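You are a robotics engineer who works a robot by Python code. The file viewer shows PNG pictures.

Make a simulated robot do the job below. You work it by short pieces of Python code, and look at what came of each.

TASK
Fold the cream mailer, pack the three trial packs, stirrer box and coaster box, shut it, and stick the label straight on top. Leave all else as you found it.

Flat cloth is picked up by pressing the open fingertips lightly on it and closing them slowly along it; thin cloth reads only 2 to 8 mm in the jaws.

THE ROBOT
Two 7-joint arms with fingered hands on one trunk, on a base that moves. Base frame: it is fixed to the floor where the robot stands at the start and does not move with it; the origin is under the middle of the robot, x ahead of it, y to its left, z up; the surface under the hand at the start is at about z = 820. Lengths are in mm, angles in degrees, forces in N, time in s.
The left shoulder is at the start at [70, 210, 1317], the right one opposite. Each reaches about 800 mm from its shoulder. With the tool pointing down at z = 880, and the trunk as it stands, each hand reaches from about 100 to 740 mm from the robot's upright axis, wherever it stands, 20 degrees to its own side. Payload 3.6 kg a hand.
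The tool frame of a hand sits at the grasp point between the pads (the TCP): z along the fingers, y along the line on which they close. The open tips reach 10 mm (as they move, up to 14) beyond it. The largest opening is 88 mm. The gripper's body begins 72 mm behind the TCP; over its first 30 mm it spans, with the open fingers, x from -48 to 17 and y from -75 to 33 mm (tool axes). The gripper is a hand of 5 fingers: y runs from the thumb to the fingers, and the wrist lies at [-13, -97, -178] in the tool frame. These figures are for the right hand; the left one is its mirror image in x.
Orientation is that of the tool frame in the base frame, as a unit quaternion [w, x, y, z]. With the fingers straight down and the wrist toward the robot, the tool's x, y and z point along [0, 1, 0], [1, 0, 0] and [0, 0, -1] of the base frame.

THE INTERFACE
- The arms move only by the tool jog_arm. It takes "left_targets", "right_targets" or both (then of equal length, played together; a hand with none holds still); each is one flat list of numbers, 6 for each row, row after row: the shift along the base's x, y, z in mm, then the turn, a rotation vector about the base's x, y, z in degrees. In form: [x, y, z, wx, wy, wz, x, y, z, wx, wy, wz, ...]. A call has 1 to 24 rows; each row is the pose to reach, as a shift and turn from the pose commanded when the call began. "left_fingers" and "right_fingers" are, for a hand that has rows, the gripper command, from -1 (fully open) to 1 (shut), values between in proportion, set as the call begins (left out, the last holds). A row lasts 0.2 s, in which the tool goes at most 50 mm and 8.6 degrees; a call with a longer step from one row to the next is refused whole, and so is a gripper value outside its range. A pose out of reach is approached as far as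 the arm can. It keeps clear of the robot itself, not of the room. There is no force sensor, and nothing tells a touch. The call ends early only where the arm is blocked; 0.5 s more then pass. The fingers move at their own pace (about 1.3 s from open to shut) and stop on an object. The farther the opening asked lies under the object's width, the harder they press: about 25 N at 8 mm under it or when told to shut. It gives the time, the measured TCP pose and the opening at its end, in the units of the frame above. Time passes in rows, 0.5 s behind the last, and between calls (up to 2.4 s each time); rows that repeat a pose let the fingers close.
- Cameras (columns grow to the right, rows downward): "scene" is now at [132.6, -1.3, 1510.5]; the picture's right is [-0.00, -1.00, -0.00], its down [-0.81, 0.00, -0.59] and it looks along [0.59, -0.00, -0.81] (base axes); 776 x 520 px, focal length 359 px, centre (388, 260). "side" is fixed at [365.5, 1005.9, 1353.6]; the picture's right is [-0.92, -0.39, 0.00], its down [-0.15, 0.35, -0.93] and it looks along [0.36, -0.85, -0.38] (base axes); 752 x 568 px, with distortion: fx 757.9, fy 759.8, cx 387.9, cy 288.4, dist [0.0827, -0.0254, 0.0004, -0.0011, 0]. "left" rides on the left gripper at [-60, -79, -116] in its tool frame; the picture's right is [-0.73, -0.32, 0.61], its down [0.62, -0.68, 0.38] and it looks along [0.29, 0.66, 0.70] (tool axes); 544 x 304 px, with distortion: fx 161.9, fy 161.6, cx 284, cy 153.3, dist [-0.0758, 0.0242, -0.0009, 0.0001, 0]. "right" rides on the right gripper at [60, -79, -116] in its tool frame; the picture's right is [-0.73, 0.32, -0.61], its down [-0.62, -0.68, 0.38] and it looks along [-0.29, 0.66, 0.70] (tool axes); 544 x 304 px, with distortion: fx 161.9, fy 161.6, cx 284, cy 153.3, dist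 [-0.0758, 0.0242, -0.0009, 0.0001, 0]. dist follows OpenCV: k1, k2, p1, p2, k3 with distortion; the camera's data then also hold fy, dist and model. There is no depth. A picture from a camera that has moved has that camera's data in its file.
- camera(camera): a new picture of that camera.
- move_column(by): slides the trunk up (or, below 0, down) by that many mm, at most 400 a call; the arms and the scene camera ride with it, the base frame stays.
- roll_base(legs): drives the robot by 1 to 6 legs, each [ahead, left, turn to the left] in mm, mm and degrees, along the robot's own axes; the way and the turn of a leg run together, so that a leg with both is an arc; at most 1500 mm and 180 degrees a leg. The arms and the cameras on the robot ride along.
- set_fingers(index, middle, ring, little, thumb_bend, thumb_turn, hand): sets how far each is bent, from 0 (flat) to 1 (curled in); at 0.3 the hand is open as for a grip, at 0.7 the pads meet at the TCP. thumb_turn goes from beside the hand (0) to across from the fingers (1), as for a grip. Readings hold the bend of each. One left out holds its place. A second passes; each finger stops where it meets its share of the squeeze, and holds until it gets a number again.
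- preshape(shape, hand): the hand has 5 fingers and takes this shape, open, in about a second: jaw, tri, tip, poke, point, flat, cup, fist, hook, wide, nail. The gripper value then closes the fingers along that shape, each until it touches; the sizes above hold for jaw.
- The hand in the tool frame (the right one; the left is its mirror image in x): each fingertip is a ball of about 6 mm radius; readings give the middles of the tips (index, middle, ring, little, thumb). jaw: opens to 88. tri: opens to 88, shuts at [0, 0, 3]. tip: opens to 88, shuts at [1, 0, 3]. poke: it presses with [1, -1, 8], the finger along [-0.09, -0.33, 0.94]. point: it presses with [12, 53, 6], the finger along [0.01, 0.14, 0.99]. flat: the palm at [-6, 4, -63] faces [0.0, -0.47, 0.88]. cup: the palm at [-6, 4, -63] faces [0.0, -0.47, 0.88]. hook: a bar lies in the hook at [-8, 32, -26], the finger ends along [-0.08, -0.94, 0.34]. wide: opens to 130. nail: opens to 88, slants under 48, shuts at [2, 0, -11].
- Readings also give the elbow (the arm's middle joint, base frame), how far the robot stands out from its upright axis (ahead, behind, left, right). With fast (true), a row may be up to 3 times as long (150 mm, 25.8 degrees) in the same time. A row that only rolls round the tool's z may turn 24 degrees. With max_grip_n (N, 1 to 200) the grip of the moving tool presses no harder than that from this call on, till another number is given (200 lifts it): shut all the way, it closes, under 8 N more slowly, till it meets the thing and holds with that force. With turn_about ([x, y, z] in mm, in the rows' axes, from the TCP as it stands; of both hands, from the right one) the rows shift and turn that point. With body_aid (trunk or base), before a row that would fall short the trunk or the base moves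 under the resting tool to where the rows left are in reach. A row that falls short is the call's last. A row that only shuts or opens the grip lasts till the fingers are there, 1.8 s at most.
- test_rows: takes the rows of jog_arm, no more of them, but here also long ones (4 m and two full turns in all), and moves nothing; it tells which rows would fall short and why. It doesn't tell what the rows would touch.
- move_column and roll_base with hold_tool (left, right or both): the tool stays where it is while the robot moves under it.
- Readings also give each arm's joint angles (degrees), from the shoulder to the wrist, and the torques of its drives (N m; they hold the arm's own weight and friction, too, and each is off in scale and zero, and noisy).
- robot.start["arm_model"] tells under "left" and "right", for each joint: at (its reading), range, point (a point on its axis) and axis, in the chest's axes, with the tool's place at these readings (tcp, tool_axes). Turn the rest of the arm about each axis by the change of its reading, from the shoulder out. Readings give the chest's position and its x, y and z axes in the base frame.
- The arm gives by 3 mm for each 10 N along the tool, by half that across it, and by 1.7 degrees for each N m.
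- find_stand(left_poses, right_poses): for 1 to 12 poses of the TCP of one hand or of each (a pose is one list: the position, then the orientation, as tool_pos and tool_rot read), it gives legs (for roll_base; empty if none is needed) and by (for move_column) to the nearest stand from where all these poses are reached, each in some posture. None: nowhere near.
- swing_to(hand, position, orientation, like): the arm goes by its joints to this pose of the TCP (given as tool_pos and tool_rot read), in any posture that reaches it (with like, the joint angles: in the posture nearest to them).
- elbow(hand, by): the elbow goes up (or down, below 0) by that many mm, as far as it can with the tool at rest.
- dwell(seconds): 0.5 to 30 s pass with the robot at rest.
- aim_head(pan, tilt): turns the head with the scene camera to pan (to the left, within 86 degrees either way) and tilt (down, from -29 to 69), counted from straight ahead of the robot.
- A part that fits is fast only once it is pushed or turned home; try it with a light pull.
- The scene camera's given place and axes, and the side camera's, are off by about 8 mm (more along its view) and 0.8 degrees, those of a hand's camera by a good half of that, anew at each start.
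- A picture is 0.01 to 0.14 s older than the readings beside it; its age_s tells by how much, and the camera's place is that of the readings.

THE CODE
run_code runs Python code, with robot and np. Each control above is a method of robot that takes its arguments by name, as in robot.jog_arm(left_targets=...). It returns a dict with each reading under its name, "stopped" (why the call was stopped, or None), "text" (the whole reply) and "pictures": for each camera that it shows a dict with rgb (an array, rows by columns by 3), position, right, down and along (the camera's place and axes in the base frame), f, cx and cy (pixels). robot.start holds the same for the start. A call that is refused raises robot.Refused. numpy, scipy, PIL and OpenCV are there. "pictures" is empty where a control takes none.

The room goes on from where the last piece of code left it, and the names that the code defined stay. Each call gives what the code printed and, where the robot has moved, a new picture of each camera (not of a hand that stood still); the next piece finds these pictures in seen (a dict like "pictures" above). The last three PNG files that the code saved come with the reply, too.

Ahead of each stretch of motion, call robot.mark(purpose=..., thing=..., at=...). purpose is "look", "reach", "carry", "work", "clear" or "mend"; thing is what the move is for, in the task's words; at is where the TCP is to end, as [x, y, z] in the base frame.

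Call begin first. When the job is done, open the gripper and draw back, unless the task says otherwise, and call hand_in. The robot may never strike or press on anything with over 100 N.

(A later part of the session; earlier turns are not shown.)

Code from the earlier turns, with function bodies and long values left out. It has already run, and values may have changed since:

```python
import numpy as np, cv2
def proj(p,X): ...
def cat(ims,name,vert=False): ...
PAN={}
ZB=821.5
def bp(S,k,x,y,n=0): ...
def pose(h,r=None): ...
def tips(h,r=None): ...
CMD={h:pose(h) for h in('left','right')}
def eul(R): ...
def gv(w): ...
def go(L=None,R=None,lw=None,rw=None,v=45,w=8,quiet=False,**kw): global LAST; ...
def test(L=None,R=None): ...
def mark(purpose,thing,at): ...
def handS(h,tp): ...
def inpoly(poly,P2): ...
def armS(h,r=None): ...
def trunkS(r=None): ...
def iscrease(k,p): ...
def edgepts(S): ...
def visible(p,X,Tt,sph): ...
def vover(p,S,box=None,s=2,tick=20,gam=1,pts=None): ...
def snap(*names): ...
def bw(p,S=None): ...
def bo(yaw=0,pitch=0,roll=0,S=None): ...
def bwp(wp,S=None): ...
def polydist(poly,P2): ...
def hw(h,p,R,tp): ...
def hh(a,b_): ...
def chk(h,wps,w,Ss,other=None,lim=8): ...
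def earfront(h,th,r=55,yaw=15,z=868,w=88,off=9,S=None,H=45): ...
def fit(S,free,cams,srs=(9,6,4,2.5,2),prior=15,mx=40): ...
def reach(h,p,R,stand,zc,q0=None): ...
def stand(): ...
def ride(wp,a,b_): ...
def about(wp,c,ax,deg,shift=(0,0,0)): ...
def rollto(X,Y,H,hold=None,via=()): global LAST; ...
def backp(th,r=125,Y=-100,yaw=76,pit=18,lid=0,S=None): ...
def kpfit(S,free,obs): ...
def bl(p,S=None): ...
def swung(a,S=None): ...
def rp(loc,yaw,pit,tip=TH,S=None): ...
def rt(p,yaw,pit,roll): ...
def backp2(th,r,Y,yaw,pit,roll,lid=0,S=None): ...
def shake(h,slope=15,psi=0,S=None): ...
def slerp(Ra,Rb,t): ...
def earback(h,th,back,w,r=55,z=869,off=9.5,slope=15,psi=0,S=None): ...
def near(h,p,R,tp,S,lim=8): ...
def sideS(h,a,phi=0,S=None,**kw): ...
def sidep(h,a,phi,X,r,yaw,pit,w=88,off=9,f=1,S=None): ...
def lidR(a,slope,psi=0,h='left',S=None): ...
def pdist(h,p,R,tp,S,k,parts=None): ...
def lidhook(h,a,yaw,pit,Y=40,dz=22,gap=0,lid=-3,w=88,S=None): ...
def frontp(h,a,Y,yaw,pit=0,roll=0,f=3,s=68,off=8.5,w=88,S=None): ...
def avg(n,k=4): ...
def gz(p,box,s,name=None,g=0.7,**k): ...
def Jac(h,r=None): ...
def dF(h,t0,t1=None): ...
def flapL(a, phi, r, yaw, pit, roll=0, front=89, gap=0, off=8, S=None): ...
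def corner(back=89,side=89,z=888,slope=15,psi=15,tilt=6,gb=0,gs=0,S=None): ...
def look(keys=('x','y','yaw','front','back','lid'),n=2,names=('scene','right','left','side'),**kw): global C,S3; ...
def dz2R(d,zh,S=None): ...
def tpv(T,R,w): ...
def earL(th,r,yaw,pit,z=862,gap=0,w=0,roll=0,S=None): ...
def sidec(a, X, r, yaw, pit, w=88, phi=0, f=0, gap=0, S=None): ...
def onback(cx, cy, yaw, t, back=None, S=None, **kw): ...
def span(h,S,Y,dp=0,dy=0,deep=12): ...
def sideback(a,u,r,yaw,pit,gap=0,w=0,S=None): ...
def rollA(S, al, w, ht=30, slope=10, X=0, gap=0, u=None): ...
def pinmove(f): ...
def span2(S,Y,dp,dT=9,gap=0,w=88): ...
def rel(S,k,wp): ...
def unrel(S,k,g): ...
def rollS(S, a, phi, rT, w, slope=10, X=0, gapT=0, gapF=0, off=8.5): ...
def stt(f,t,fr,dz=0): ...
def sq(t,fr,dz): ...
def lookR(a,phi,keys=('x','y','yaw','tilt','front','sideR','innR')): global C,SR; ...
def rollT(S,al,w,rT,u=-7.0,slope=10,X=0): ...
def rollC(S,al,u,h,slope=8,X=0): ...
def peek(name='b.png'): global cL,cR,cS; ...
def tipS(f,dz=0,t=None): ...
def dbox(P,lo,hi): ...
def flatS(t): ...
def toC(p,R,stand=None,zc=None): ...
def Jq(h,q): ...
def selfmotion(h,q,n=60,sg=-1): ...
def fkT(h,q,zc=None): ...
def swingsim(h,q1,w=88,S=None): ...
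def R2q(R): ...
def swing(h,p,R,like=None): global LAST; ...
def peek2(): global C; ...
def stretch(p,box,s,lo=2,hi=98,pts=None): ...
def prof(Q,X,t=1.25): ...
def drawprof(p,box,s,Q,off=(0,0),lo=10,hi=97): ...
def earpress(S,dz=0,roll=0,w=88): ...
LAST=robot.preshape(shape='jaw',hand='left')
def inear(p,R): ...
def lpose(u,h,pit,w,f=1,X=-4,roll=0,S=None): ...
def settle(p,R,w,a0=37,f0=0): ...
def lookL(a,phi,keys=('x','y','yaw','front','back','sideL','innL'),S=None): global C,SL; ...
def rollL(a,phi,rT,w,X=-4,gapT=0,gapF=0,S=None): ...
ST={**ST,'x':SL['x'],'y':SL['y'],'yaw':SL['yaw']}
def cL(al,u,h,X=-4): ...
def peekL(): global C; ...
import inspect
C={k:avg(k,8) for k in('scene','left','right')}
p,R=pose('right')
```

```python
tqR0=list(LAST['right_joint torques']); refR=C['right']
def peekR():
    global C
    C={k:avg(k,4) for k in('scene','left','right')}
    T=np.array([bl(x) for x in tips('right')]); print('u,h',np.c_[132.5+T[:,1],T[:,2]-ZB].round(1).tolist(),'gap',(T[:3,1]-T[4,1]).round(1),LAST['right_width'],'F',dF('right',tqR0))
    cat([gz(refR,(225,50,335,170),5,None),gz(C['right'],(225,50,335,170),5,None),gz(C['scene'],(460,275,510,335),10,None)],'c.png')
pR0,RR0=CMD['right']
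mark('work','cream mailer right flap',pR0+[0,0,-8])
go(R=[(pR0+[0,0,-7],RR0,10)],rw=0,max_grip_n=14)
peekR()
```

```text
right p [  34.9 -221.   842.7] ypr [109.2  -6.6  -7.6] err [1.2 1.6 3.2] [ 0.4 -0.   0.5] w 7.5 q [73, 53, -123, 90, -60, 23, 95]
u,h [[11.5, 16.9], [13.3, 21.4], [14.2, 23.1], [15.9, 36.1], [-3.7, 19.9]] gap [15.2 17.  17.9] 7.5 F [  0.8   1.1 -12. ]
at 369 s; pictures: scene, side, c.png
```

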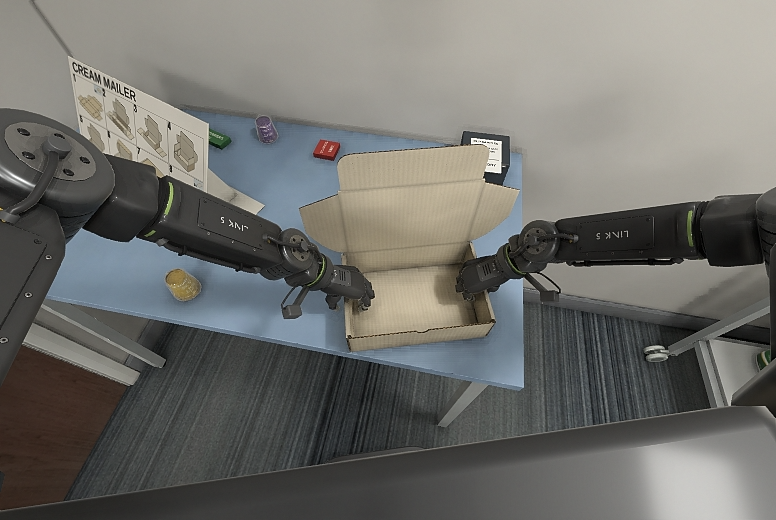

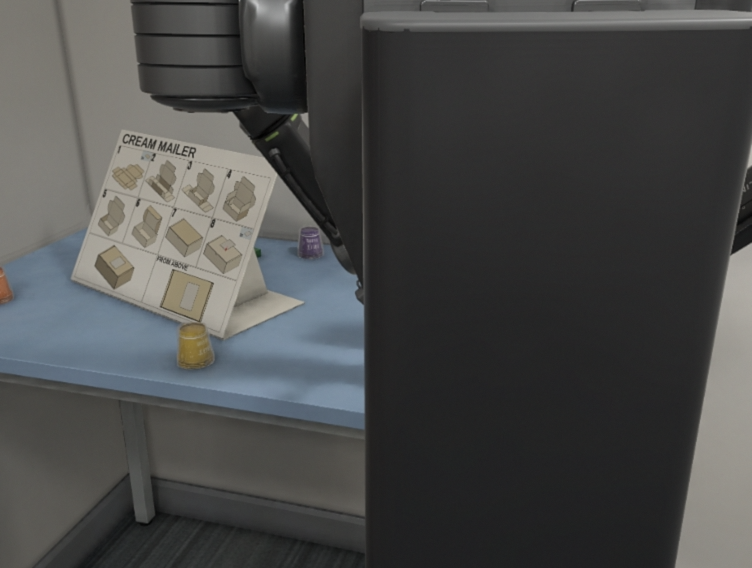

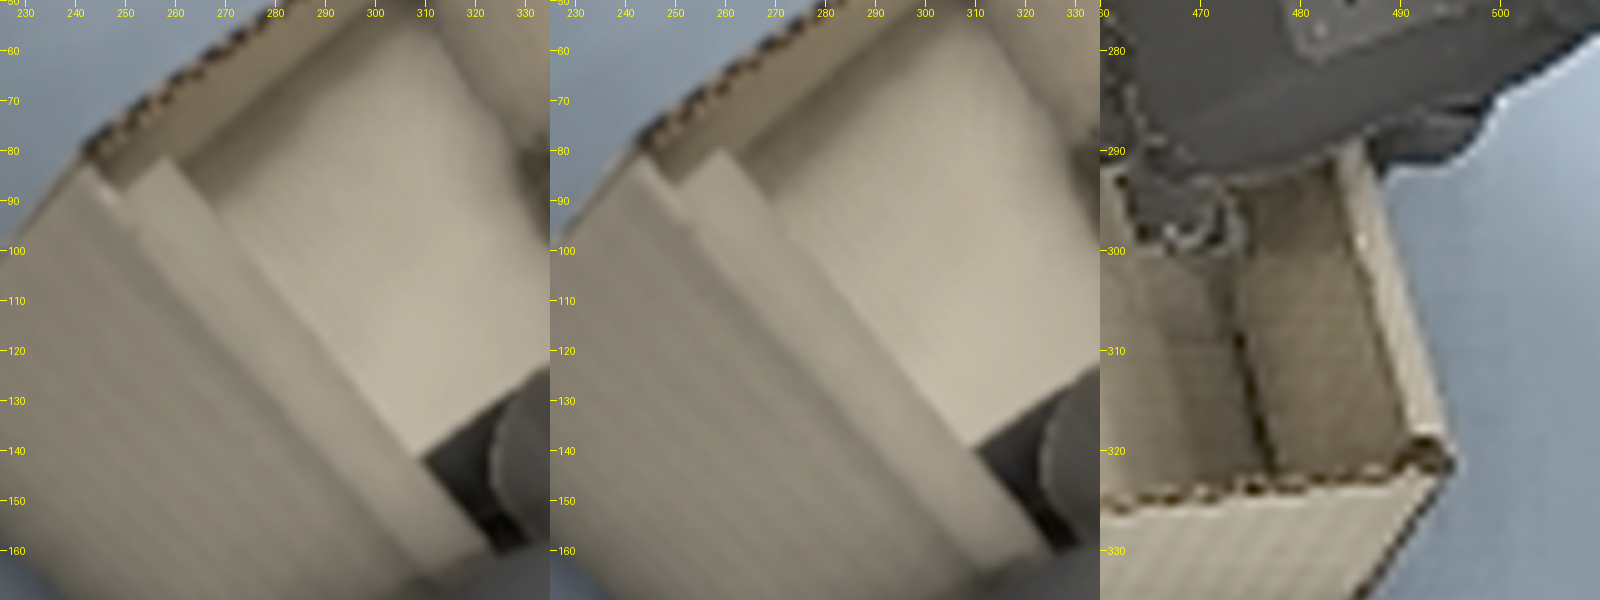

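```python
go(R=[(pR0+[0,0,-16],RR0,10)],max_grip_n=14)
peekR()
```

```text
right p [  33.7 -222.1  834.2] ypr [109.3  -6.5  -7.6] err [0.1 0.4 3.7] [0.5 0.1 0.6] w 7.9 q [71, 53, -122, 89, -59, 23, 93]
u,h [[12.7, 9.7], [12.5, 12.4], [13.5, 14.6], [15.5, 26.5], [-3.8, 11.4]] gap [16.5 16.3 17.3] 7.9 F [-1.2 -0.4 -9.9]
at 370 s; pictures: scene, right, side, c.png
```

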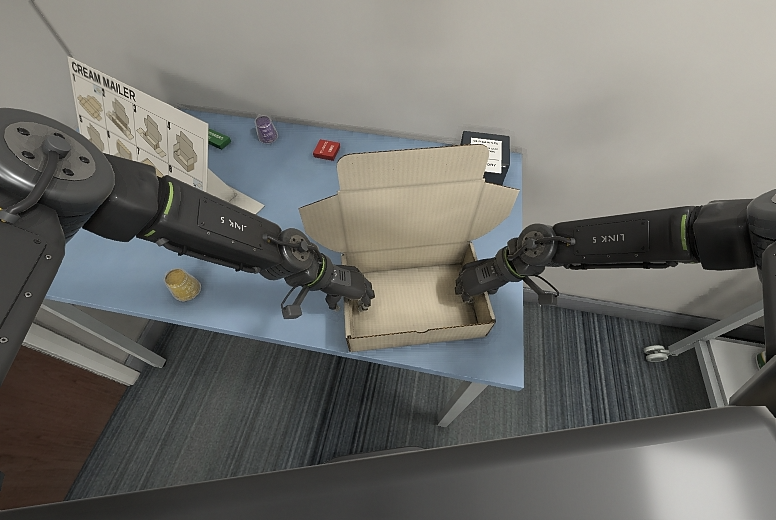

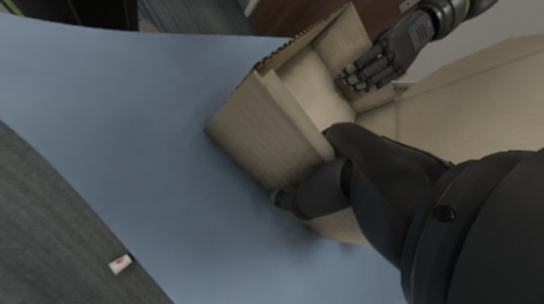

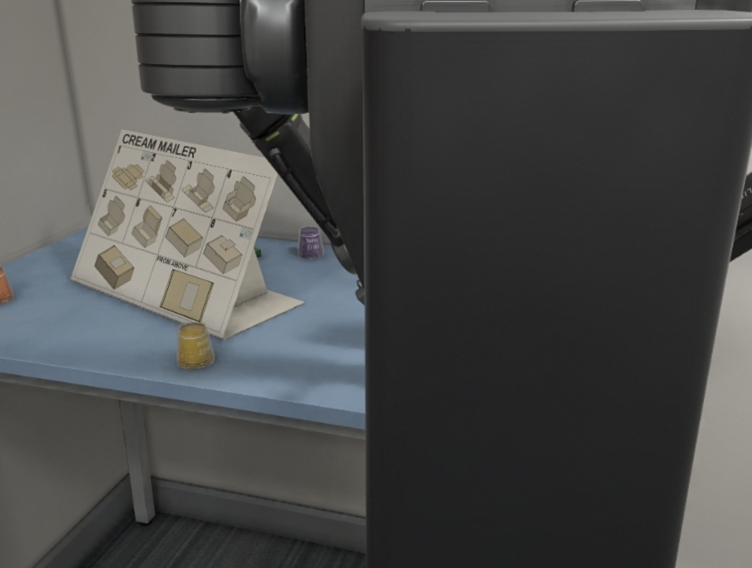

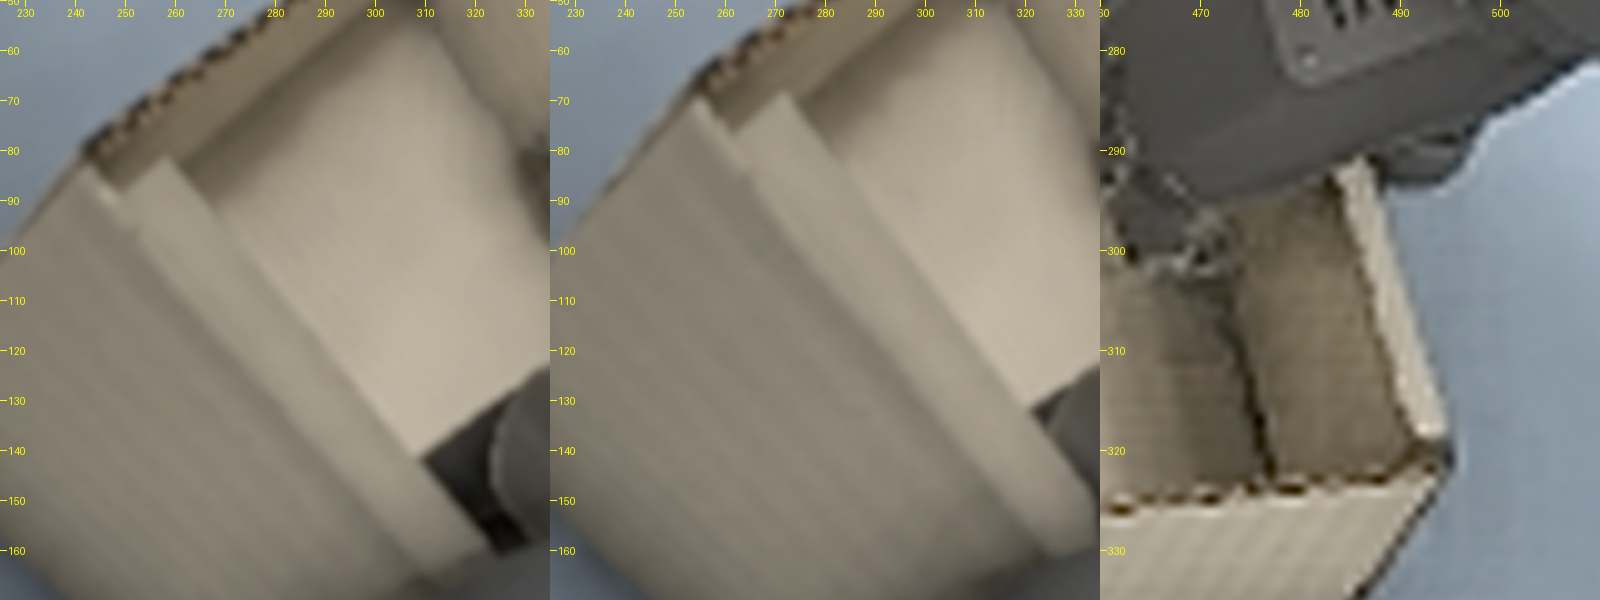

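```python
print({k:np.round(v,1).tolist() for k,v in PAN.items()})
C={k:avg(k,10) for k in('left','right','scene')}
cat([stretch(C['right'],(240,50,300,110),13),stretch(C['left'],(300,75,360,135),13)],'c.png')
```

```text
{'base': [[-87.0, -132.5], [87.0, -132.5], [87.0, 132.5], [-87.0, 132.5]], 'front': [[-87, -130], [-87, 130], [-165, 130], [-165, 15], [-156, 9], [-154, 0], [-156, -9], [-165, -15], [-165, -130]], 'back': [[87, -130], [165, -130], [165, 130], [87, 130]], 'lid': [[165.0, -121.5], [333.0, -121.5], [333.0, 121.5], [165.0, 121.5]], 'tuck': [[333.0, -117.0], [385.0, -117.0], [391.2, -116.0], [396.8, -113.0], [401.2, -108.3], [404.0, -102.5], [405.0, -96.0], [405.0, 96.0], [404.0, 102.5], [401.2, 108.3], [396.8, 113.0], [391.2, 116.0], [385.0, 117.0], [333.0, 117.0]], 'feL': [[-90, 130], [-90, 212], [-149, 212], [-160, 187], [-163, 130]], 'feR': [[-90, -130], [-90, -212], [-149, -212], [-160, -187], [-163, -130]], 'beL': [[90, 130], [163, 130], [160, 187], [149, 212], [90, 212]], 'beR': [[90, -130], [163, -130], [160, -187], [149, -212], [90, -212]], 'sideL': [[-87.0, 132.5], [87.0, 132.5], [87.0, 210.0], [-87.0, 210.0]], 'sideR': [[-87.0, -132.5], [87.0, -132.5], [87.0, -210.0], [-87.0, -210.0]], 'stripL': [[-84, 210], [84, 210], [84, 217], [-84, 217]], 'stripR': [[-84, -210], [84, -210], [84, -217], [-84, -217]], 'innL': [[-83.0, 217.0], [83.0, 217.0], [81.0, 293.0], [62.0, 293.0], [60.0, 296.5], [32.0, 296.5], [30.0, 293.0], [-30.0, 293.0], [-32.0, 296.5], [-60.0, 296.5], [-62.0, 293.0], [-81.0, 293.0]], 'innR': [[-83.0, -217.0], [83.0, -217.0], [81.0, -293.0], [62.0, -293.0], [60.0, -296.5], [32.0, -296.5], [30.0, -293.0], [-30.0, -293.0], [-32.0, -296.5], [-60.0, -296.5], [-62.0, -293.0], [-81.0, -293.0]], 'wingL': [[167.0, 121.5], [325.0, 121.5], [302.0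, 190.0], [238.0, 190.0], [205.0, 173.0], [183.0, 156.0], [171.0, 139.0]], 'wingR': [[167.0, -121.5], [325.0, -121.5], [302.0, -190.0], [238.0, -190.0], [205.0, -173.0], [183.0, -156.0], [171.0, -139.0]]}
at 370 s; pictures: c.png
```

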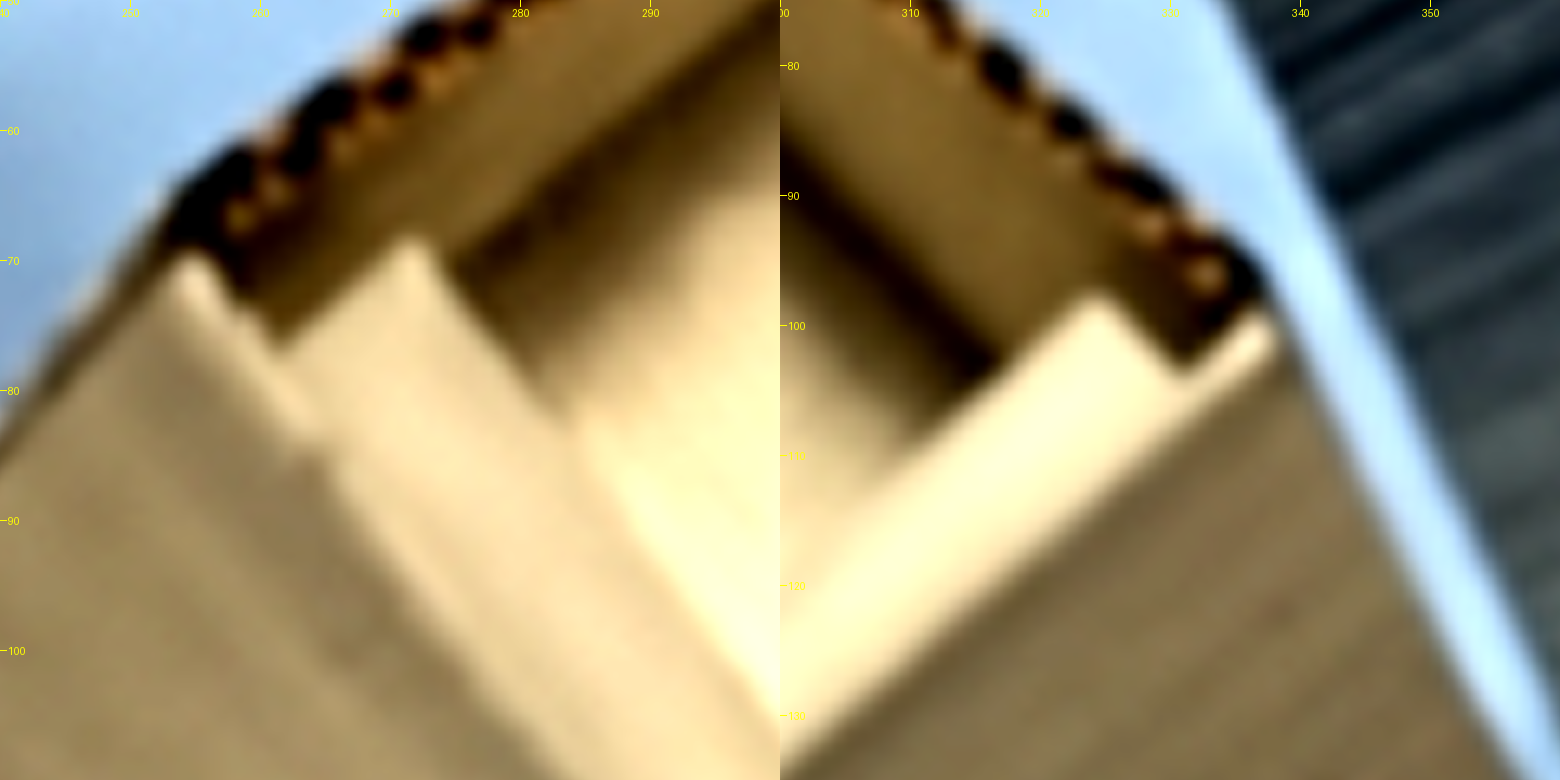

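```python
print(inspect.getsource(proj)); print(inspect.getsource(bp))
for h,sd,sg in(('right','R',-1),('left','L',1)):
    for t in (0,10,20,30,40,50):
        Q={**ST,'strip'+sd:90-t,'inn'+sd:90+t}
        a=proj(C[h],bp(Q,'strip'+sd,-81,sg*210,-1.2)); b=proj(C[h],bp(Q,'strip'+sd,-81,sg*218,-1.2)); c=proj(C[h],bp(Q,'side'+sd,-87,sg*210,-1.2))
        d=np.array(b)-np.array(a); print(h,t,np.round(a,1),np.round(b,1),np.round(c,1),round(float(np.degrees(np.arctan2(-d[1],abs(d[0])))),1),np.linalg.norm(d).round(1))
```

```text
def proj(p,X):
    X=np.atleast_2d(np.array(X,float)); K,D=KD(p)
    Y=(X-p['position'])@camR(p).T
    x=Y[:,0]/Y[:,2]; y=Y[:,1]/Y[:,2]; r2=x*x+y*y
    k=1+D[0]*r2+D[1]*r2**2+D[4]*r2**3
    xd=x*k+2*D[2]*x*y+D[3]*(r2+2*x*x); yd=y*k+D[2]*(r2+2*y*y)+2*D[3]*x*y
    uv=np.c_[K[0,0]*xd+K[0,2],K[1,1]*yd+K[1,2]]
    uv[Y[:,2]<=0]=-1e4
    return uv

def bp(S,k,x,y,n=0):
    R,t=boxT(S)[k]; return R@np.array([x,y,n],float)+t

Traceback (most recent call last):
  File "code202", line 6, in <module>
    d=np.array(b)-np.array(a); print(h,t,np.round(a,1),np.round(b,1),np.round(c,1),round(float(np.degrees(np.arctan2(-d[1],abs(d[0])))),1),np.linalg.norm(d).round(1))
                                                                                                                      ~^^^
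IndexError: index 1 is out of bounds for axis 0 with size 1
at 370 s; pictures: none, as the robot has not moved
```

```python
for h,sd,sg in(('right','R',-1),('left','L',1)):
    for t in (0,10,20,30,40,50):
        Q={**ST,'strip'+sd:90-t,'inn'+sd:90+t}
        a=proj(C[h],bp(Q,'strip'+sd,-81,sg*210,-1.2))[0]; b=proj(C[h],bp(Q,'strip'+sd,-81,sg*218,-1.2))[0]; c=proj(C[h],bp(Q,'side'+sd,-87,sg*210,-1.2))[0]
        d=b-a; print(h,t,np.round(a,1),np.round(b,1),np.round(c,1),round(float(np.degrees(np.arctan2(-d[1],abs(d[0])))),1),np.linalg.norm(d).round(1))
```

```text
right 0 [264.4  80.6] [272.7  73.4] [252.2  71.9] 41.0 10.9
right 10 [264.2  80.8] [274.1  72.1] [252.2  71.9] 41.4 13.3
right 20 [263.9  81.1] [275.3  71. ] [252.2  71.9] 41.6 15.3
right 30 [263.5  81.4] [276.1  70.1] [252.2  71.9] 41.8 16.9
right 40 [263.2  81.7] [276.6  69.7] [252.2  71.9] 42.0 18.0
right 50 [262.8  82. ] [276.6  69.5] [252.2  71.9] 42.2 18.6
left 0 [330.5 108. ] [323.4 101.1] [340.5 103.1] 44.2 9.9
left 10 [330.7 108.2] [322.8 100.1] [340.5 103.1] 45.8 11.3
left 20 [330.9 108.4] [322.5  99.3] [340.5 103.1] 47.1 12.4
left 30 [331.2 108.6] [322.4  98.8] [340.5 103.1] 48.2 13.2
left 40 [331.4 108.9] [322.5  98.6] [340.5 103.1] 49.3 13.6
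left 50 [331.6 109.2] [323.   98.7] [340.5 103.1] 50.4 13.6
at 370 s; pictures: none, as the robot has not moved
```

```python
refR=C['right']
go(R=[(pR0+[0,0,-12.5],RR0,10)],rw=26)
peekR()
```

```text
right p [  35.4 -221.9  834. ] ypr [109.5  -6.8  -7.6] err [1.8 0.6 0. ] [ 0.2 -0.   0.7] w 13.4 q [72, 53, -123, 89, -60, 23, 93]
u,h [[12.1, 8.3], [15.7, 12.1], [15.6, 14.5], [18.7, 26.3], [-7.7, 11.4]] gap [19.8 23.4 23.3] 13.4 F [ 0.3  0.4 -2.4]
at 371 s; pictures: scene, right, side, c.png
```

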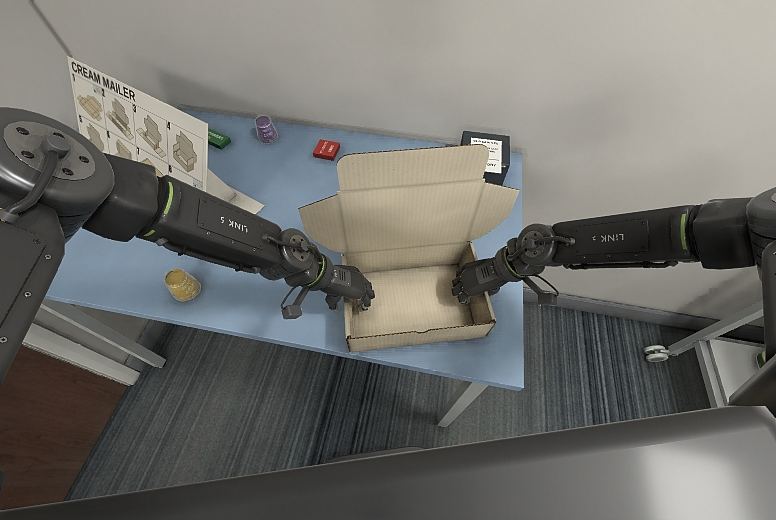

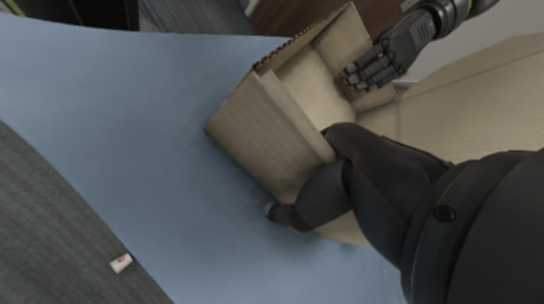

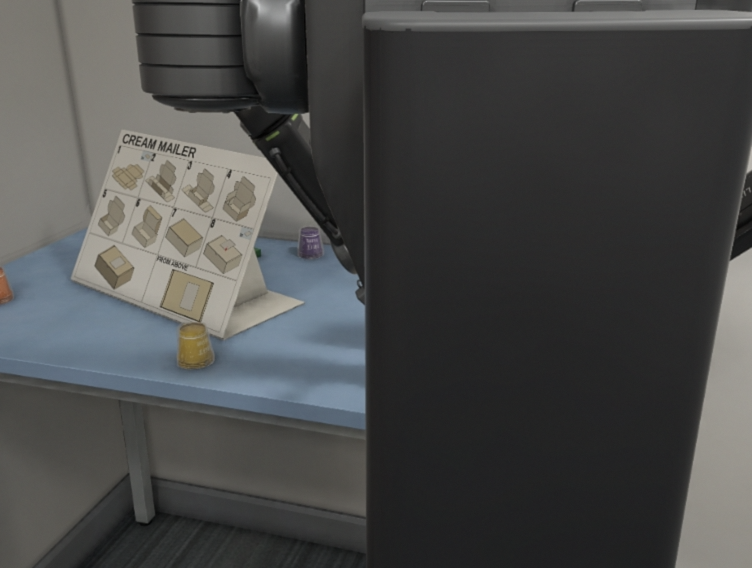

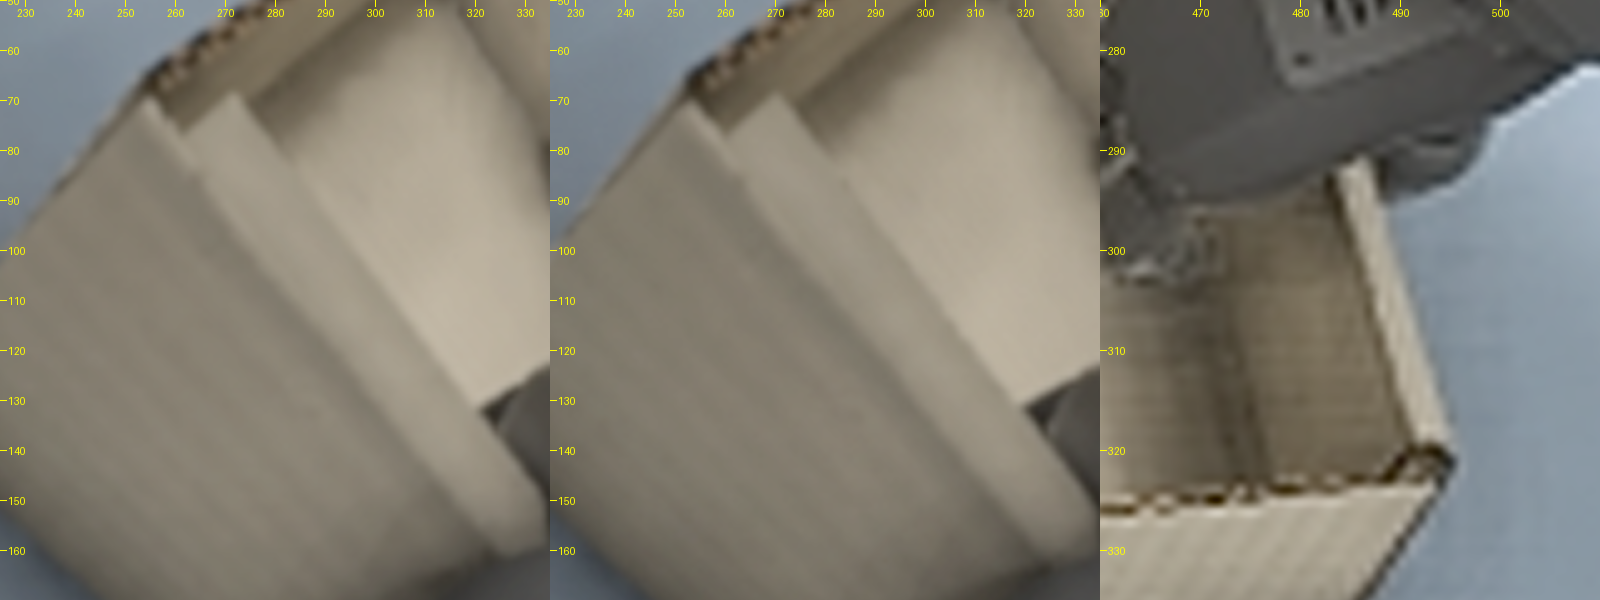

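```python
LAST=robot.dwell(seconds=0.7)
peekR()
cat([gz(C['left'],(180,10,300,130),7,None),gz(C['scene'],(450,235,510,335),8.4,None)],'a.png')
```

```text
u,h [[22.1, 8.8], [21.8, 10.3], [24.5, 14.8], [25.6, 26.7], [-16.4, 14.5]] gap [38.5 38.2 40.9] 24.7 F [-1.5  1.2 -6.2]
at 372 s; pictures: scene, side, c.png, a.png
```

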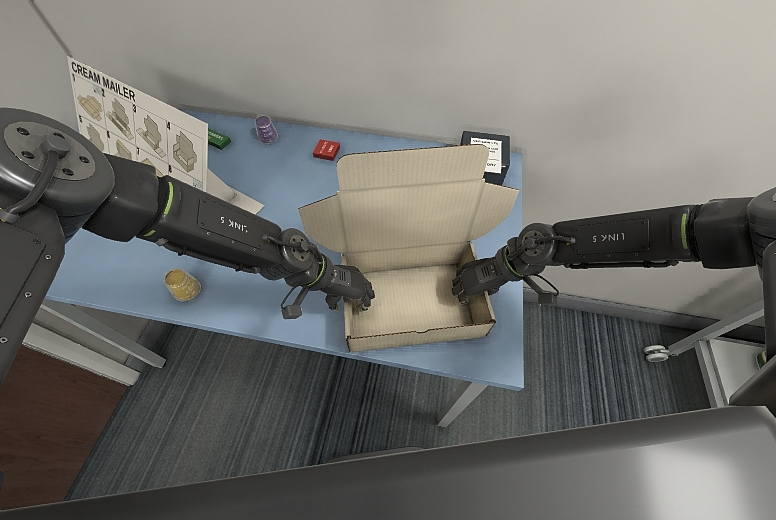

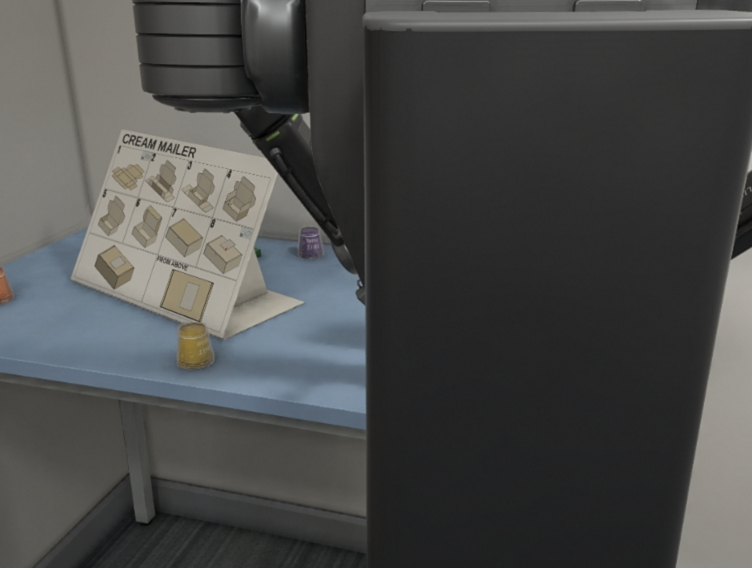

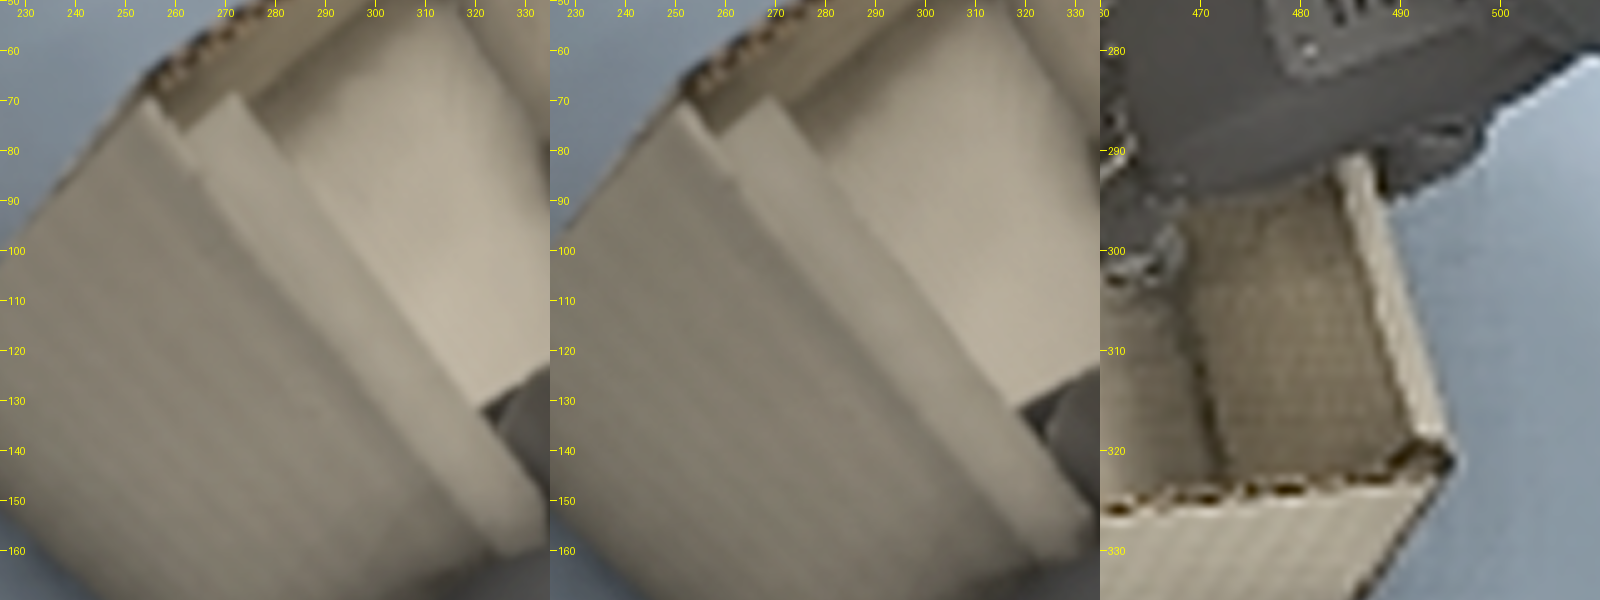

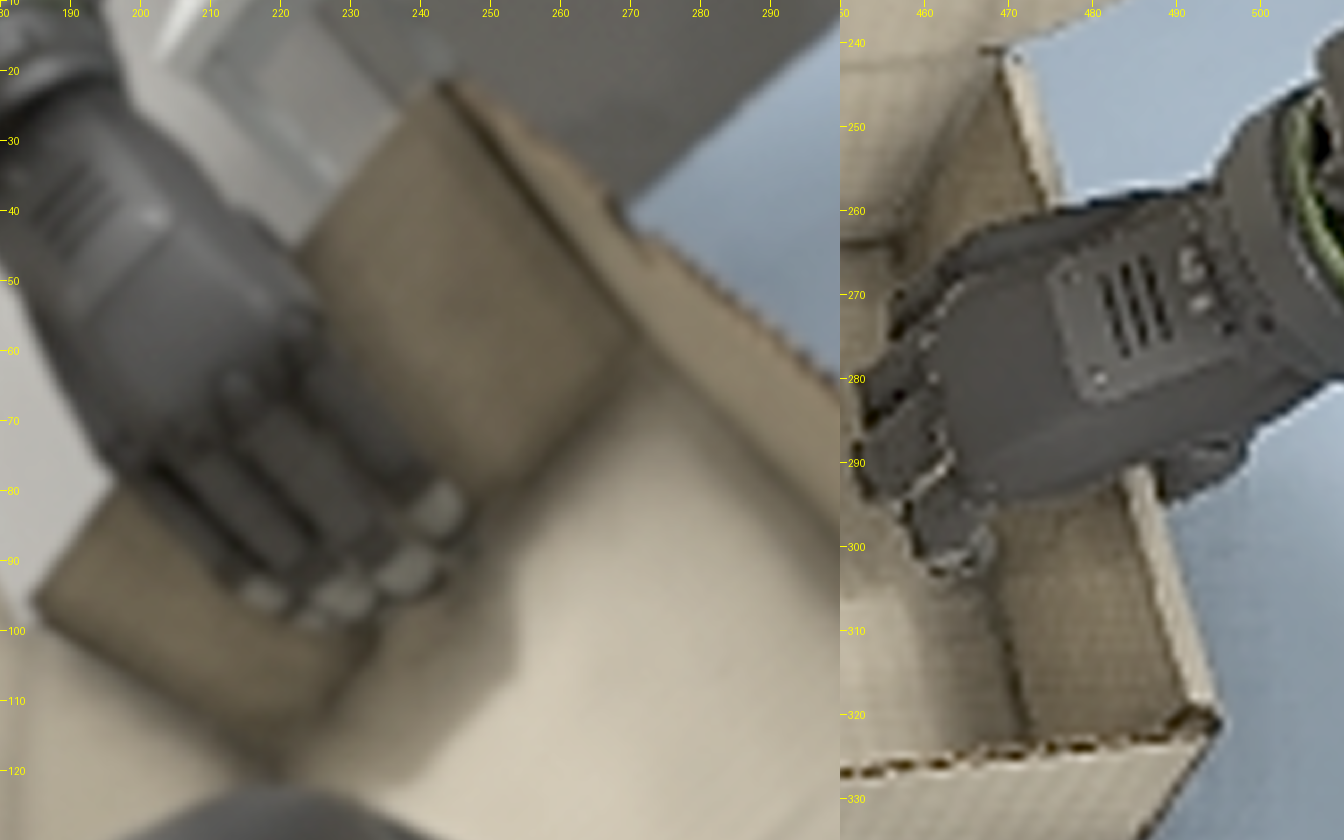

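```python
def cR(al,u,h,X=-2,roll=0): return bw([X,-132.5+u,ZB+h]),bo(90,al,roll)
path=[cR(-4,12,28,roll=-6),cR(0,24,55,roll=-3),cR(4,24,76,roll=0),cR(8,10,112,roll=2),cR(10,-45,105,roll=3),cR(10,-58,64,roll=3),cR(6,-32,84,roll=3),cR(4,-22,62,roll=3)]
print(test(R=path))
```

```text
every row is in reach
right fingertips at the last pose, as now bent (base frame): [[439.0, 11.0, 882.0], [445.0, -2.0, 880.0], [450.0, -15.0, 883.0], [457.0, -26.0, 893.0], [405.0, -10.0, 879.0]]
None
at 372 s; pictures: scene, side
```

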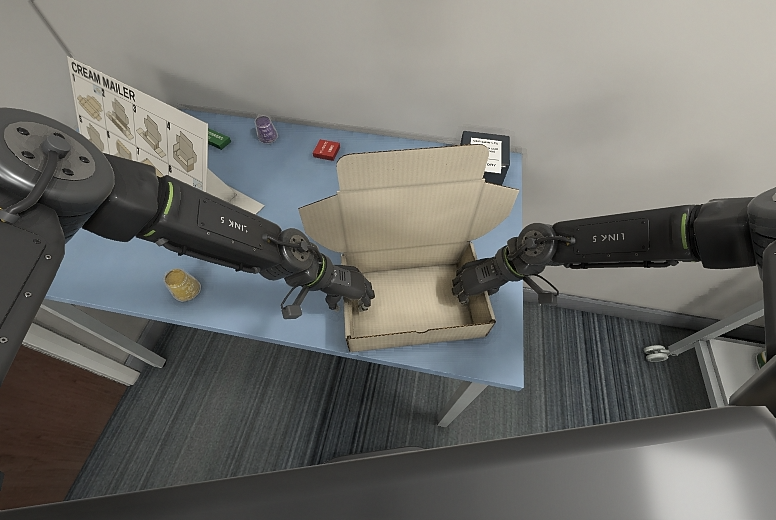

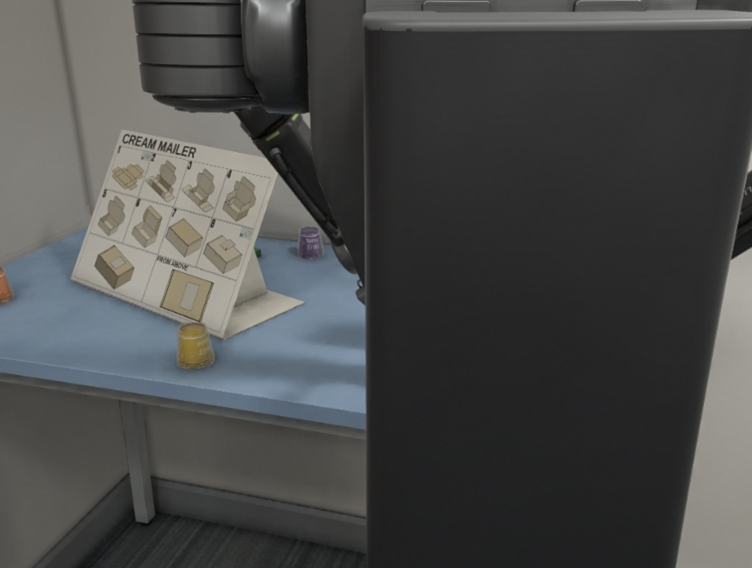

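```python
mark('mend','cream mailer right flap',cR(4,24,76)[0])
go(L=[cL(-4,4.5,30)],R=[(*cR(-4,12,28,roll=-6),14),(*cR(0,24,55,roll=-3),18),(*cR(6,24,74,roll=0),18)],lw=0,rw=55,max_grip_n=10)
C={k:avg(k,5) for k in('scene','left','right')}
def lookR(S,keys,cams=('scene','left','right'),mx=25):
    global C,SR
    C={k:avg(k,4) for k in('scene','left','right')}
    SR=fit(S,list(keys),[C[k] for k in cams],mx=mx); print({k:SR[k] for k in keys})
    T=np.array([bl(x,SR) for x in tips('right')]); print('tips u,h',np.c_[132.5+T[:,1],T[:,2]-ZB].round(1).tolist(),LAST['right_width'])
    cat([vover(C['scene'],SR,(410,210,550,350),5),vover(C['left'],SR,(160,0,320,140),5)],'a.png')
    vover(C['right'],SR,(130,40,370,260),4.5).save('c.png')
lookR({**ST,'sideR':88,'stripR':45,'innR':72},('x','y','yaw','front','back','sideR','innR'))
```

```text
left p [-42.3  24.2 851.4] ypr [-72.6  -3.9   0.2] err [ 0.2  2.2 -0.1] [-0.  -0.2 -0.2] w 5.2 q [86, 11, -144, 85, -17, 8, 95]
right p [  32.4 -202.4  894.1] ypr [107.9   5.9  -0. ] err [ 1.5  0.4 -1.4] [-0.1 -0.1  0.3] w 40.6 q [70, 57, -111, 88, -44, 39, 84]
{'x': -1.1, 'y': -94.4, 'yaw': 18.2, 'front': 89.7, 'back': 87.8, 'sideR': 86.5, 'innR': 74.1}
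tips u,h [[44.4, 72.1], [46.0, 72.1], [41.2, 73.7], [41.0, 84.7], [-8.4, 67.1]] 40.6
at 374 s; pictures: scene, right, left, side, a.png, c.png
```

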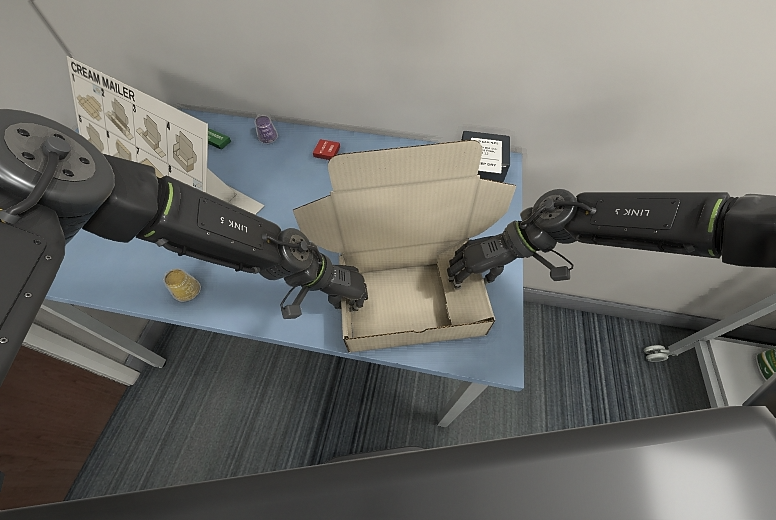

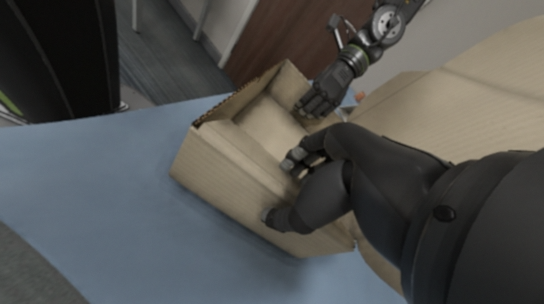

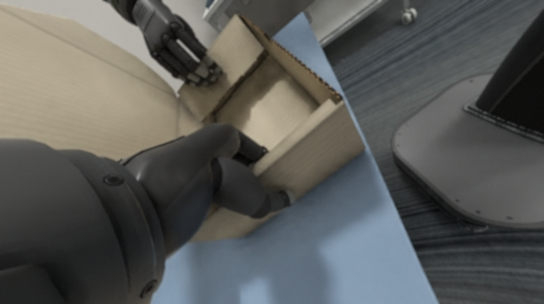

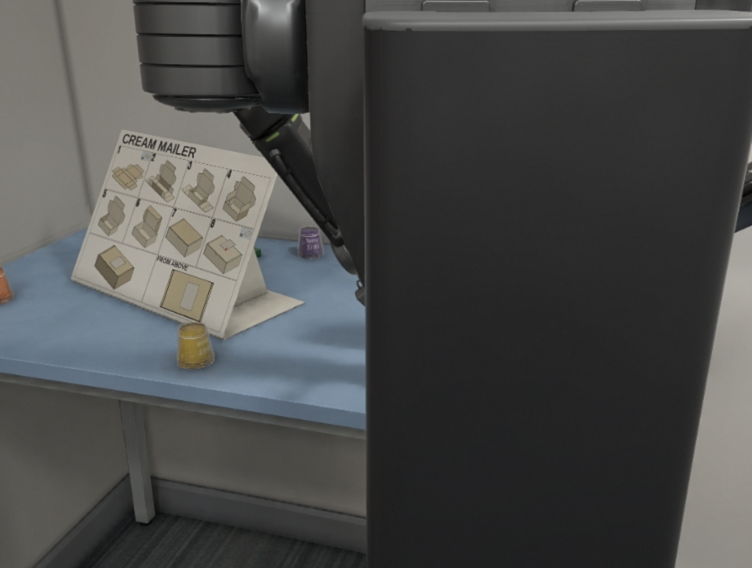

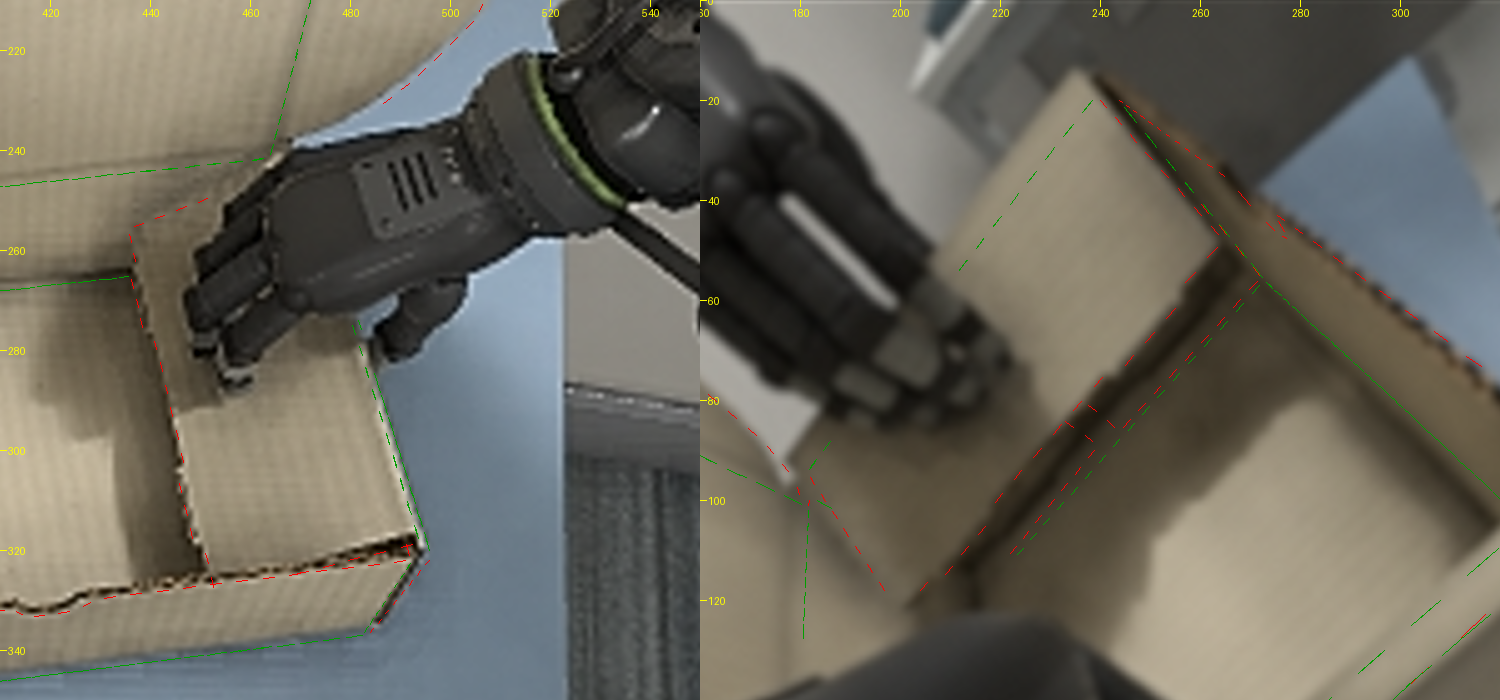

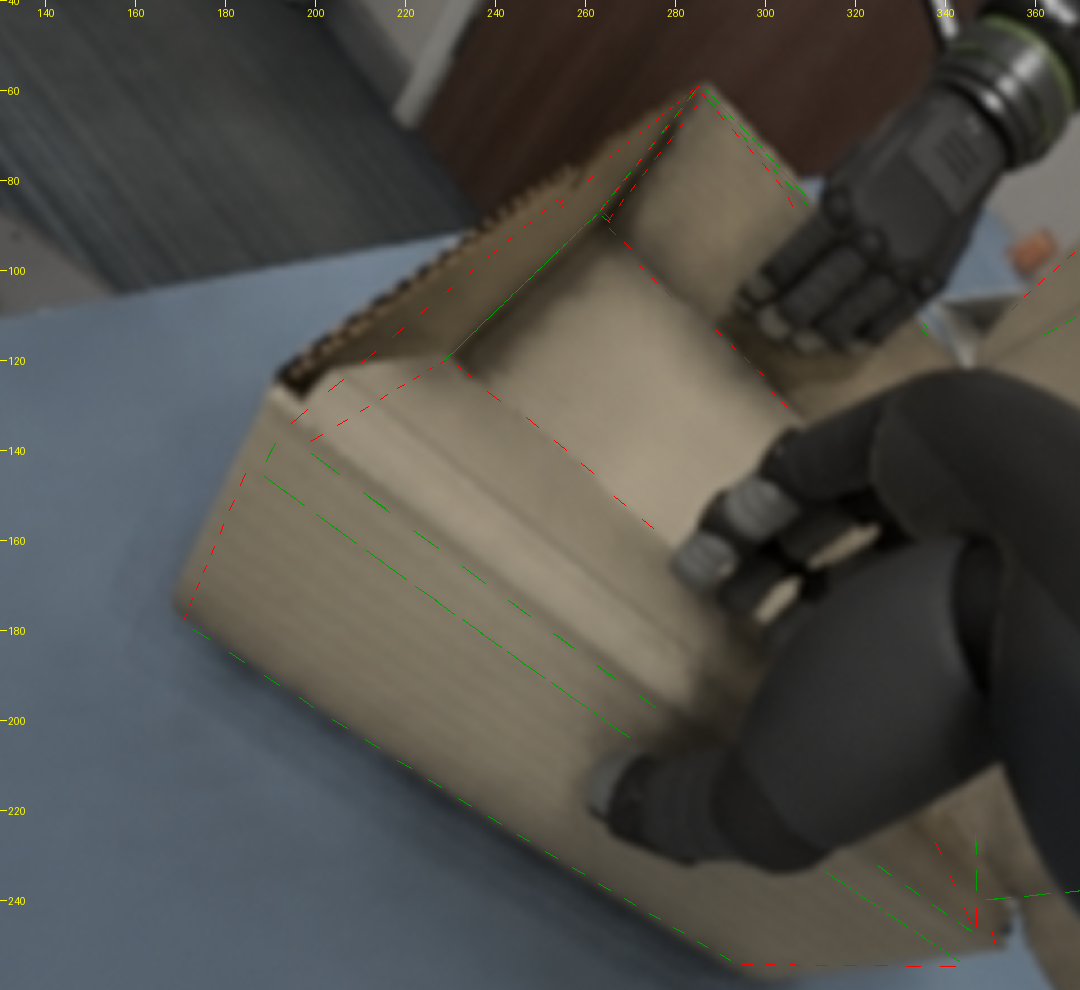

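```python
go(R=[(*cR(14,16,84,roll=1),10),(*cR(20,-2,92,roll=2),14),(*cR(18,-30,108,roll=3),20)],rw=58,max_grip_n=200)
lookR({**ST,'y':-96,'sideR':45,'stripR':45,'innR':70},('x','y','yaw','front','back','sideR','innR'))
```

```text
right p [  47.4 -253.9  928.8] ypr [108.2  18.    2.6] err [ 0.1  0.4 -0.7] [ 0.1 -0.4  0.6] w 57.1 q [64, 63, -100, 78, -29, 59, 69]
{'x': 7.8, 'y': -93.1, 'yaw': 20.8, 'front': 87.8, 'back': 89.4, 'sideR': 52.7, 'innR': 70.7}
tips u,h [[2.5, 115.0], [0.8, 114.1], [1.2, 116.4], [-1.6, 126.9], [-65.1, 95.0]] 57.1
at 376 s; pictures: scene, right, side, a.png, c.png
```

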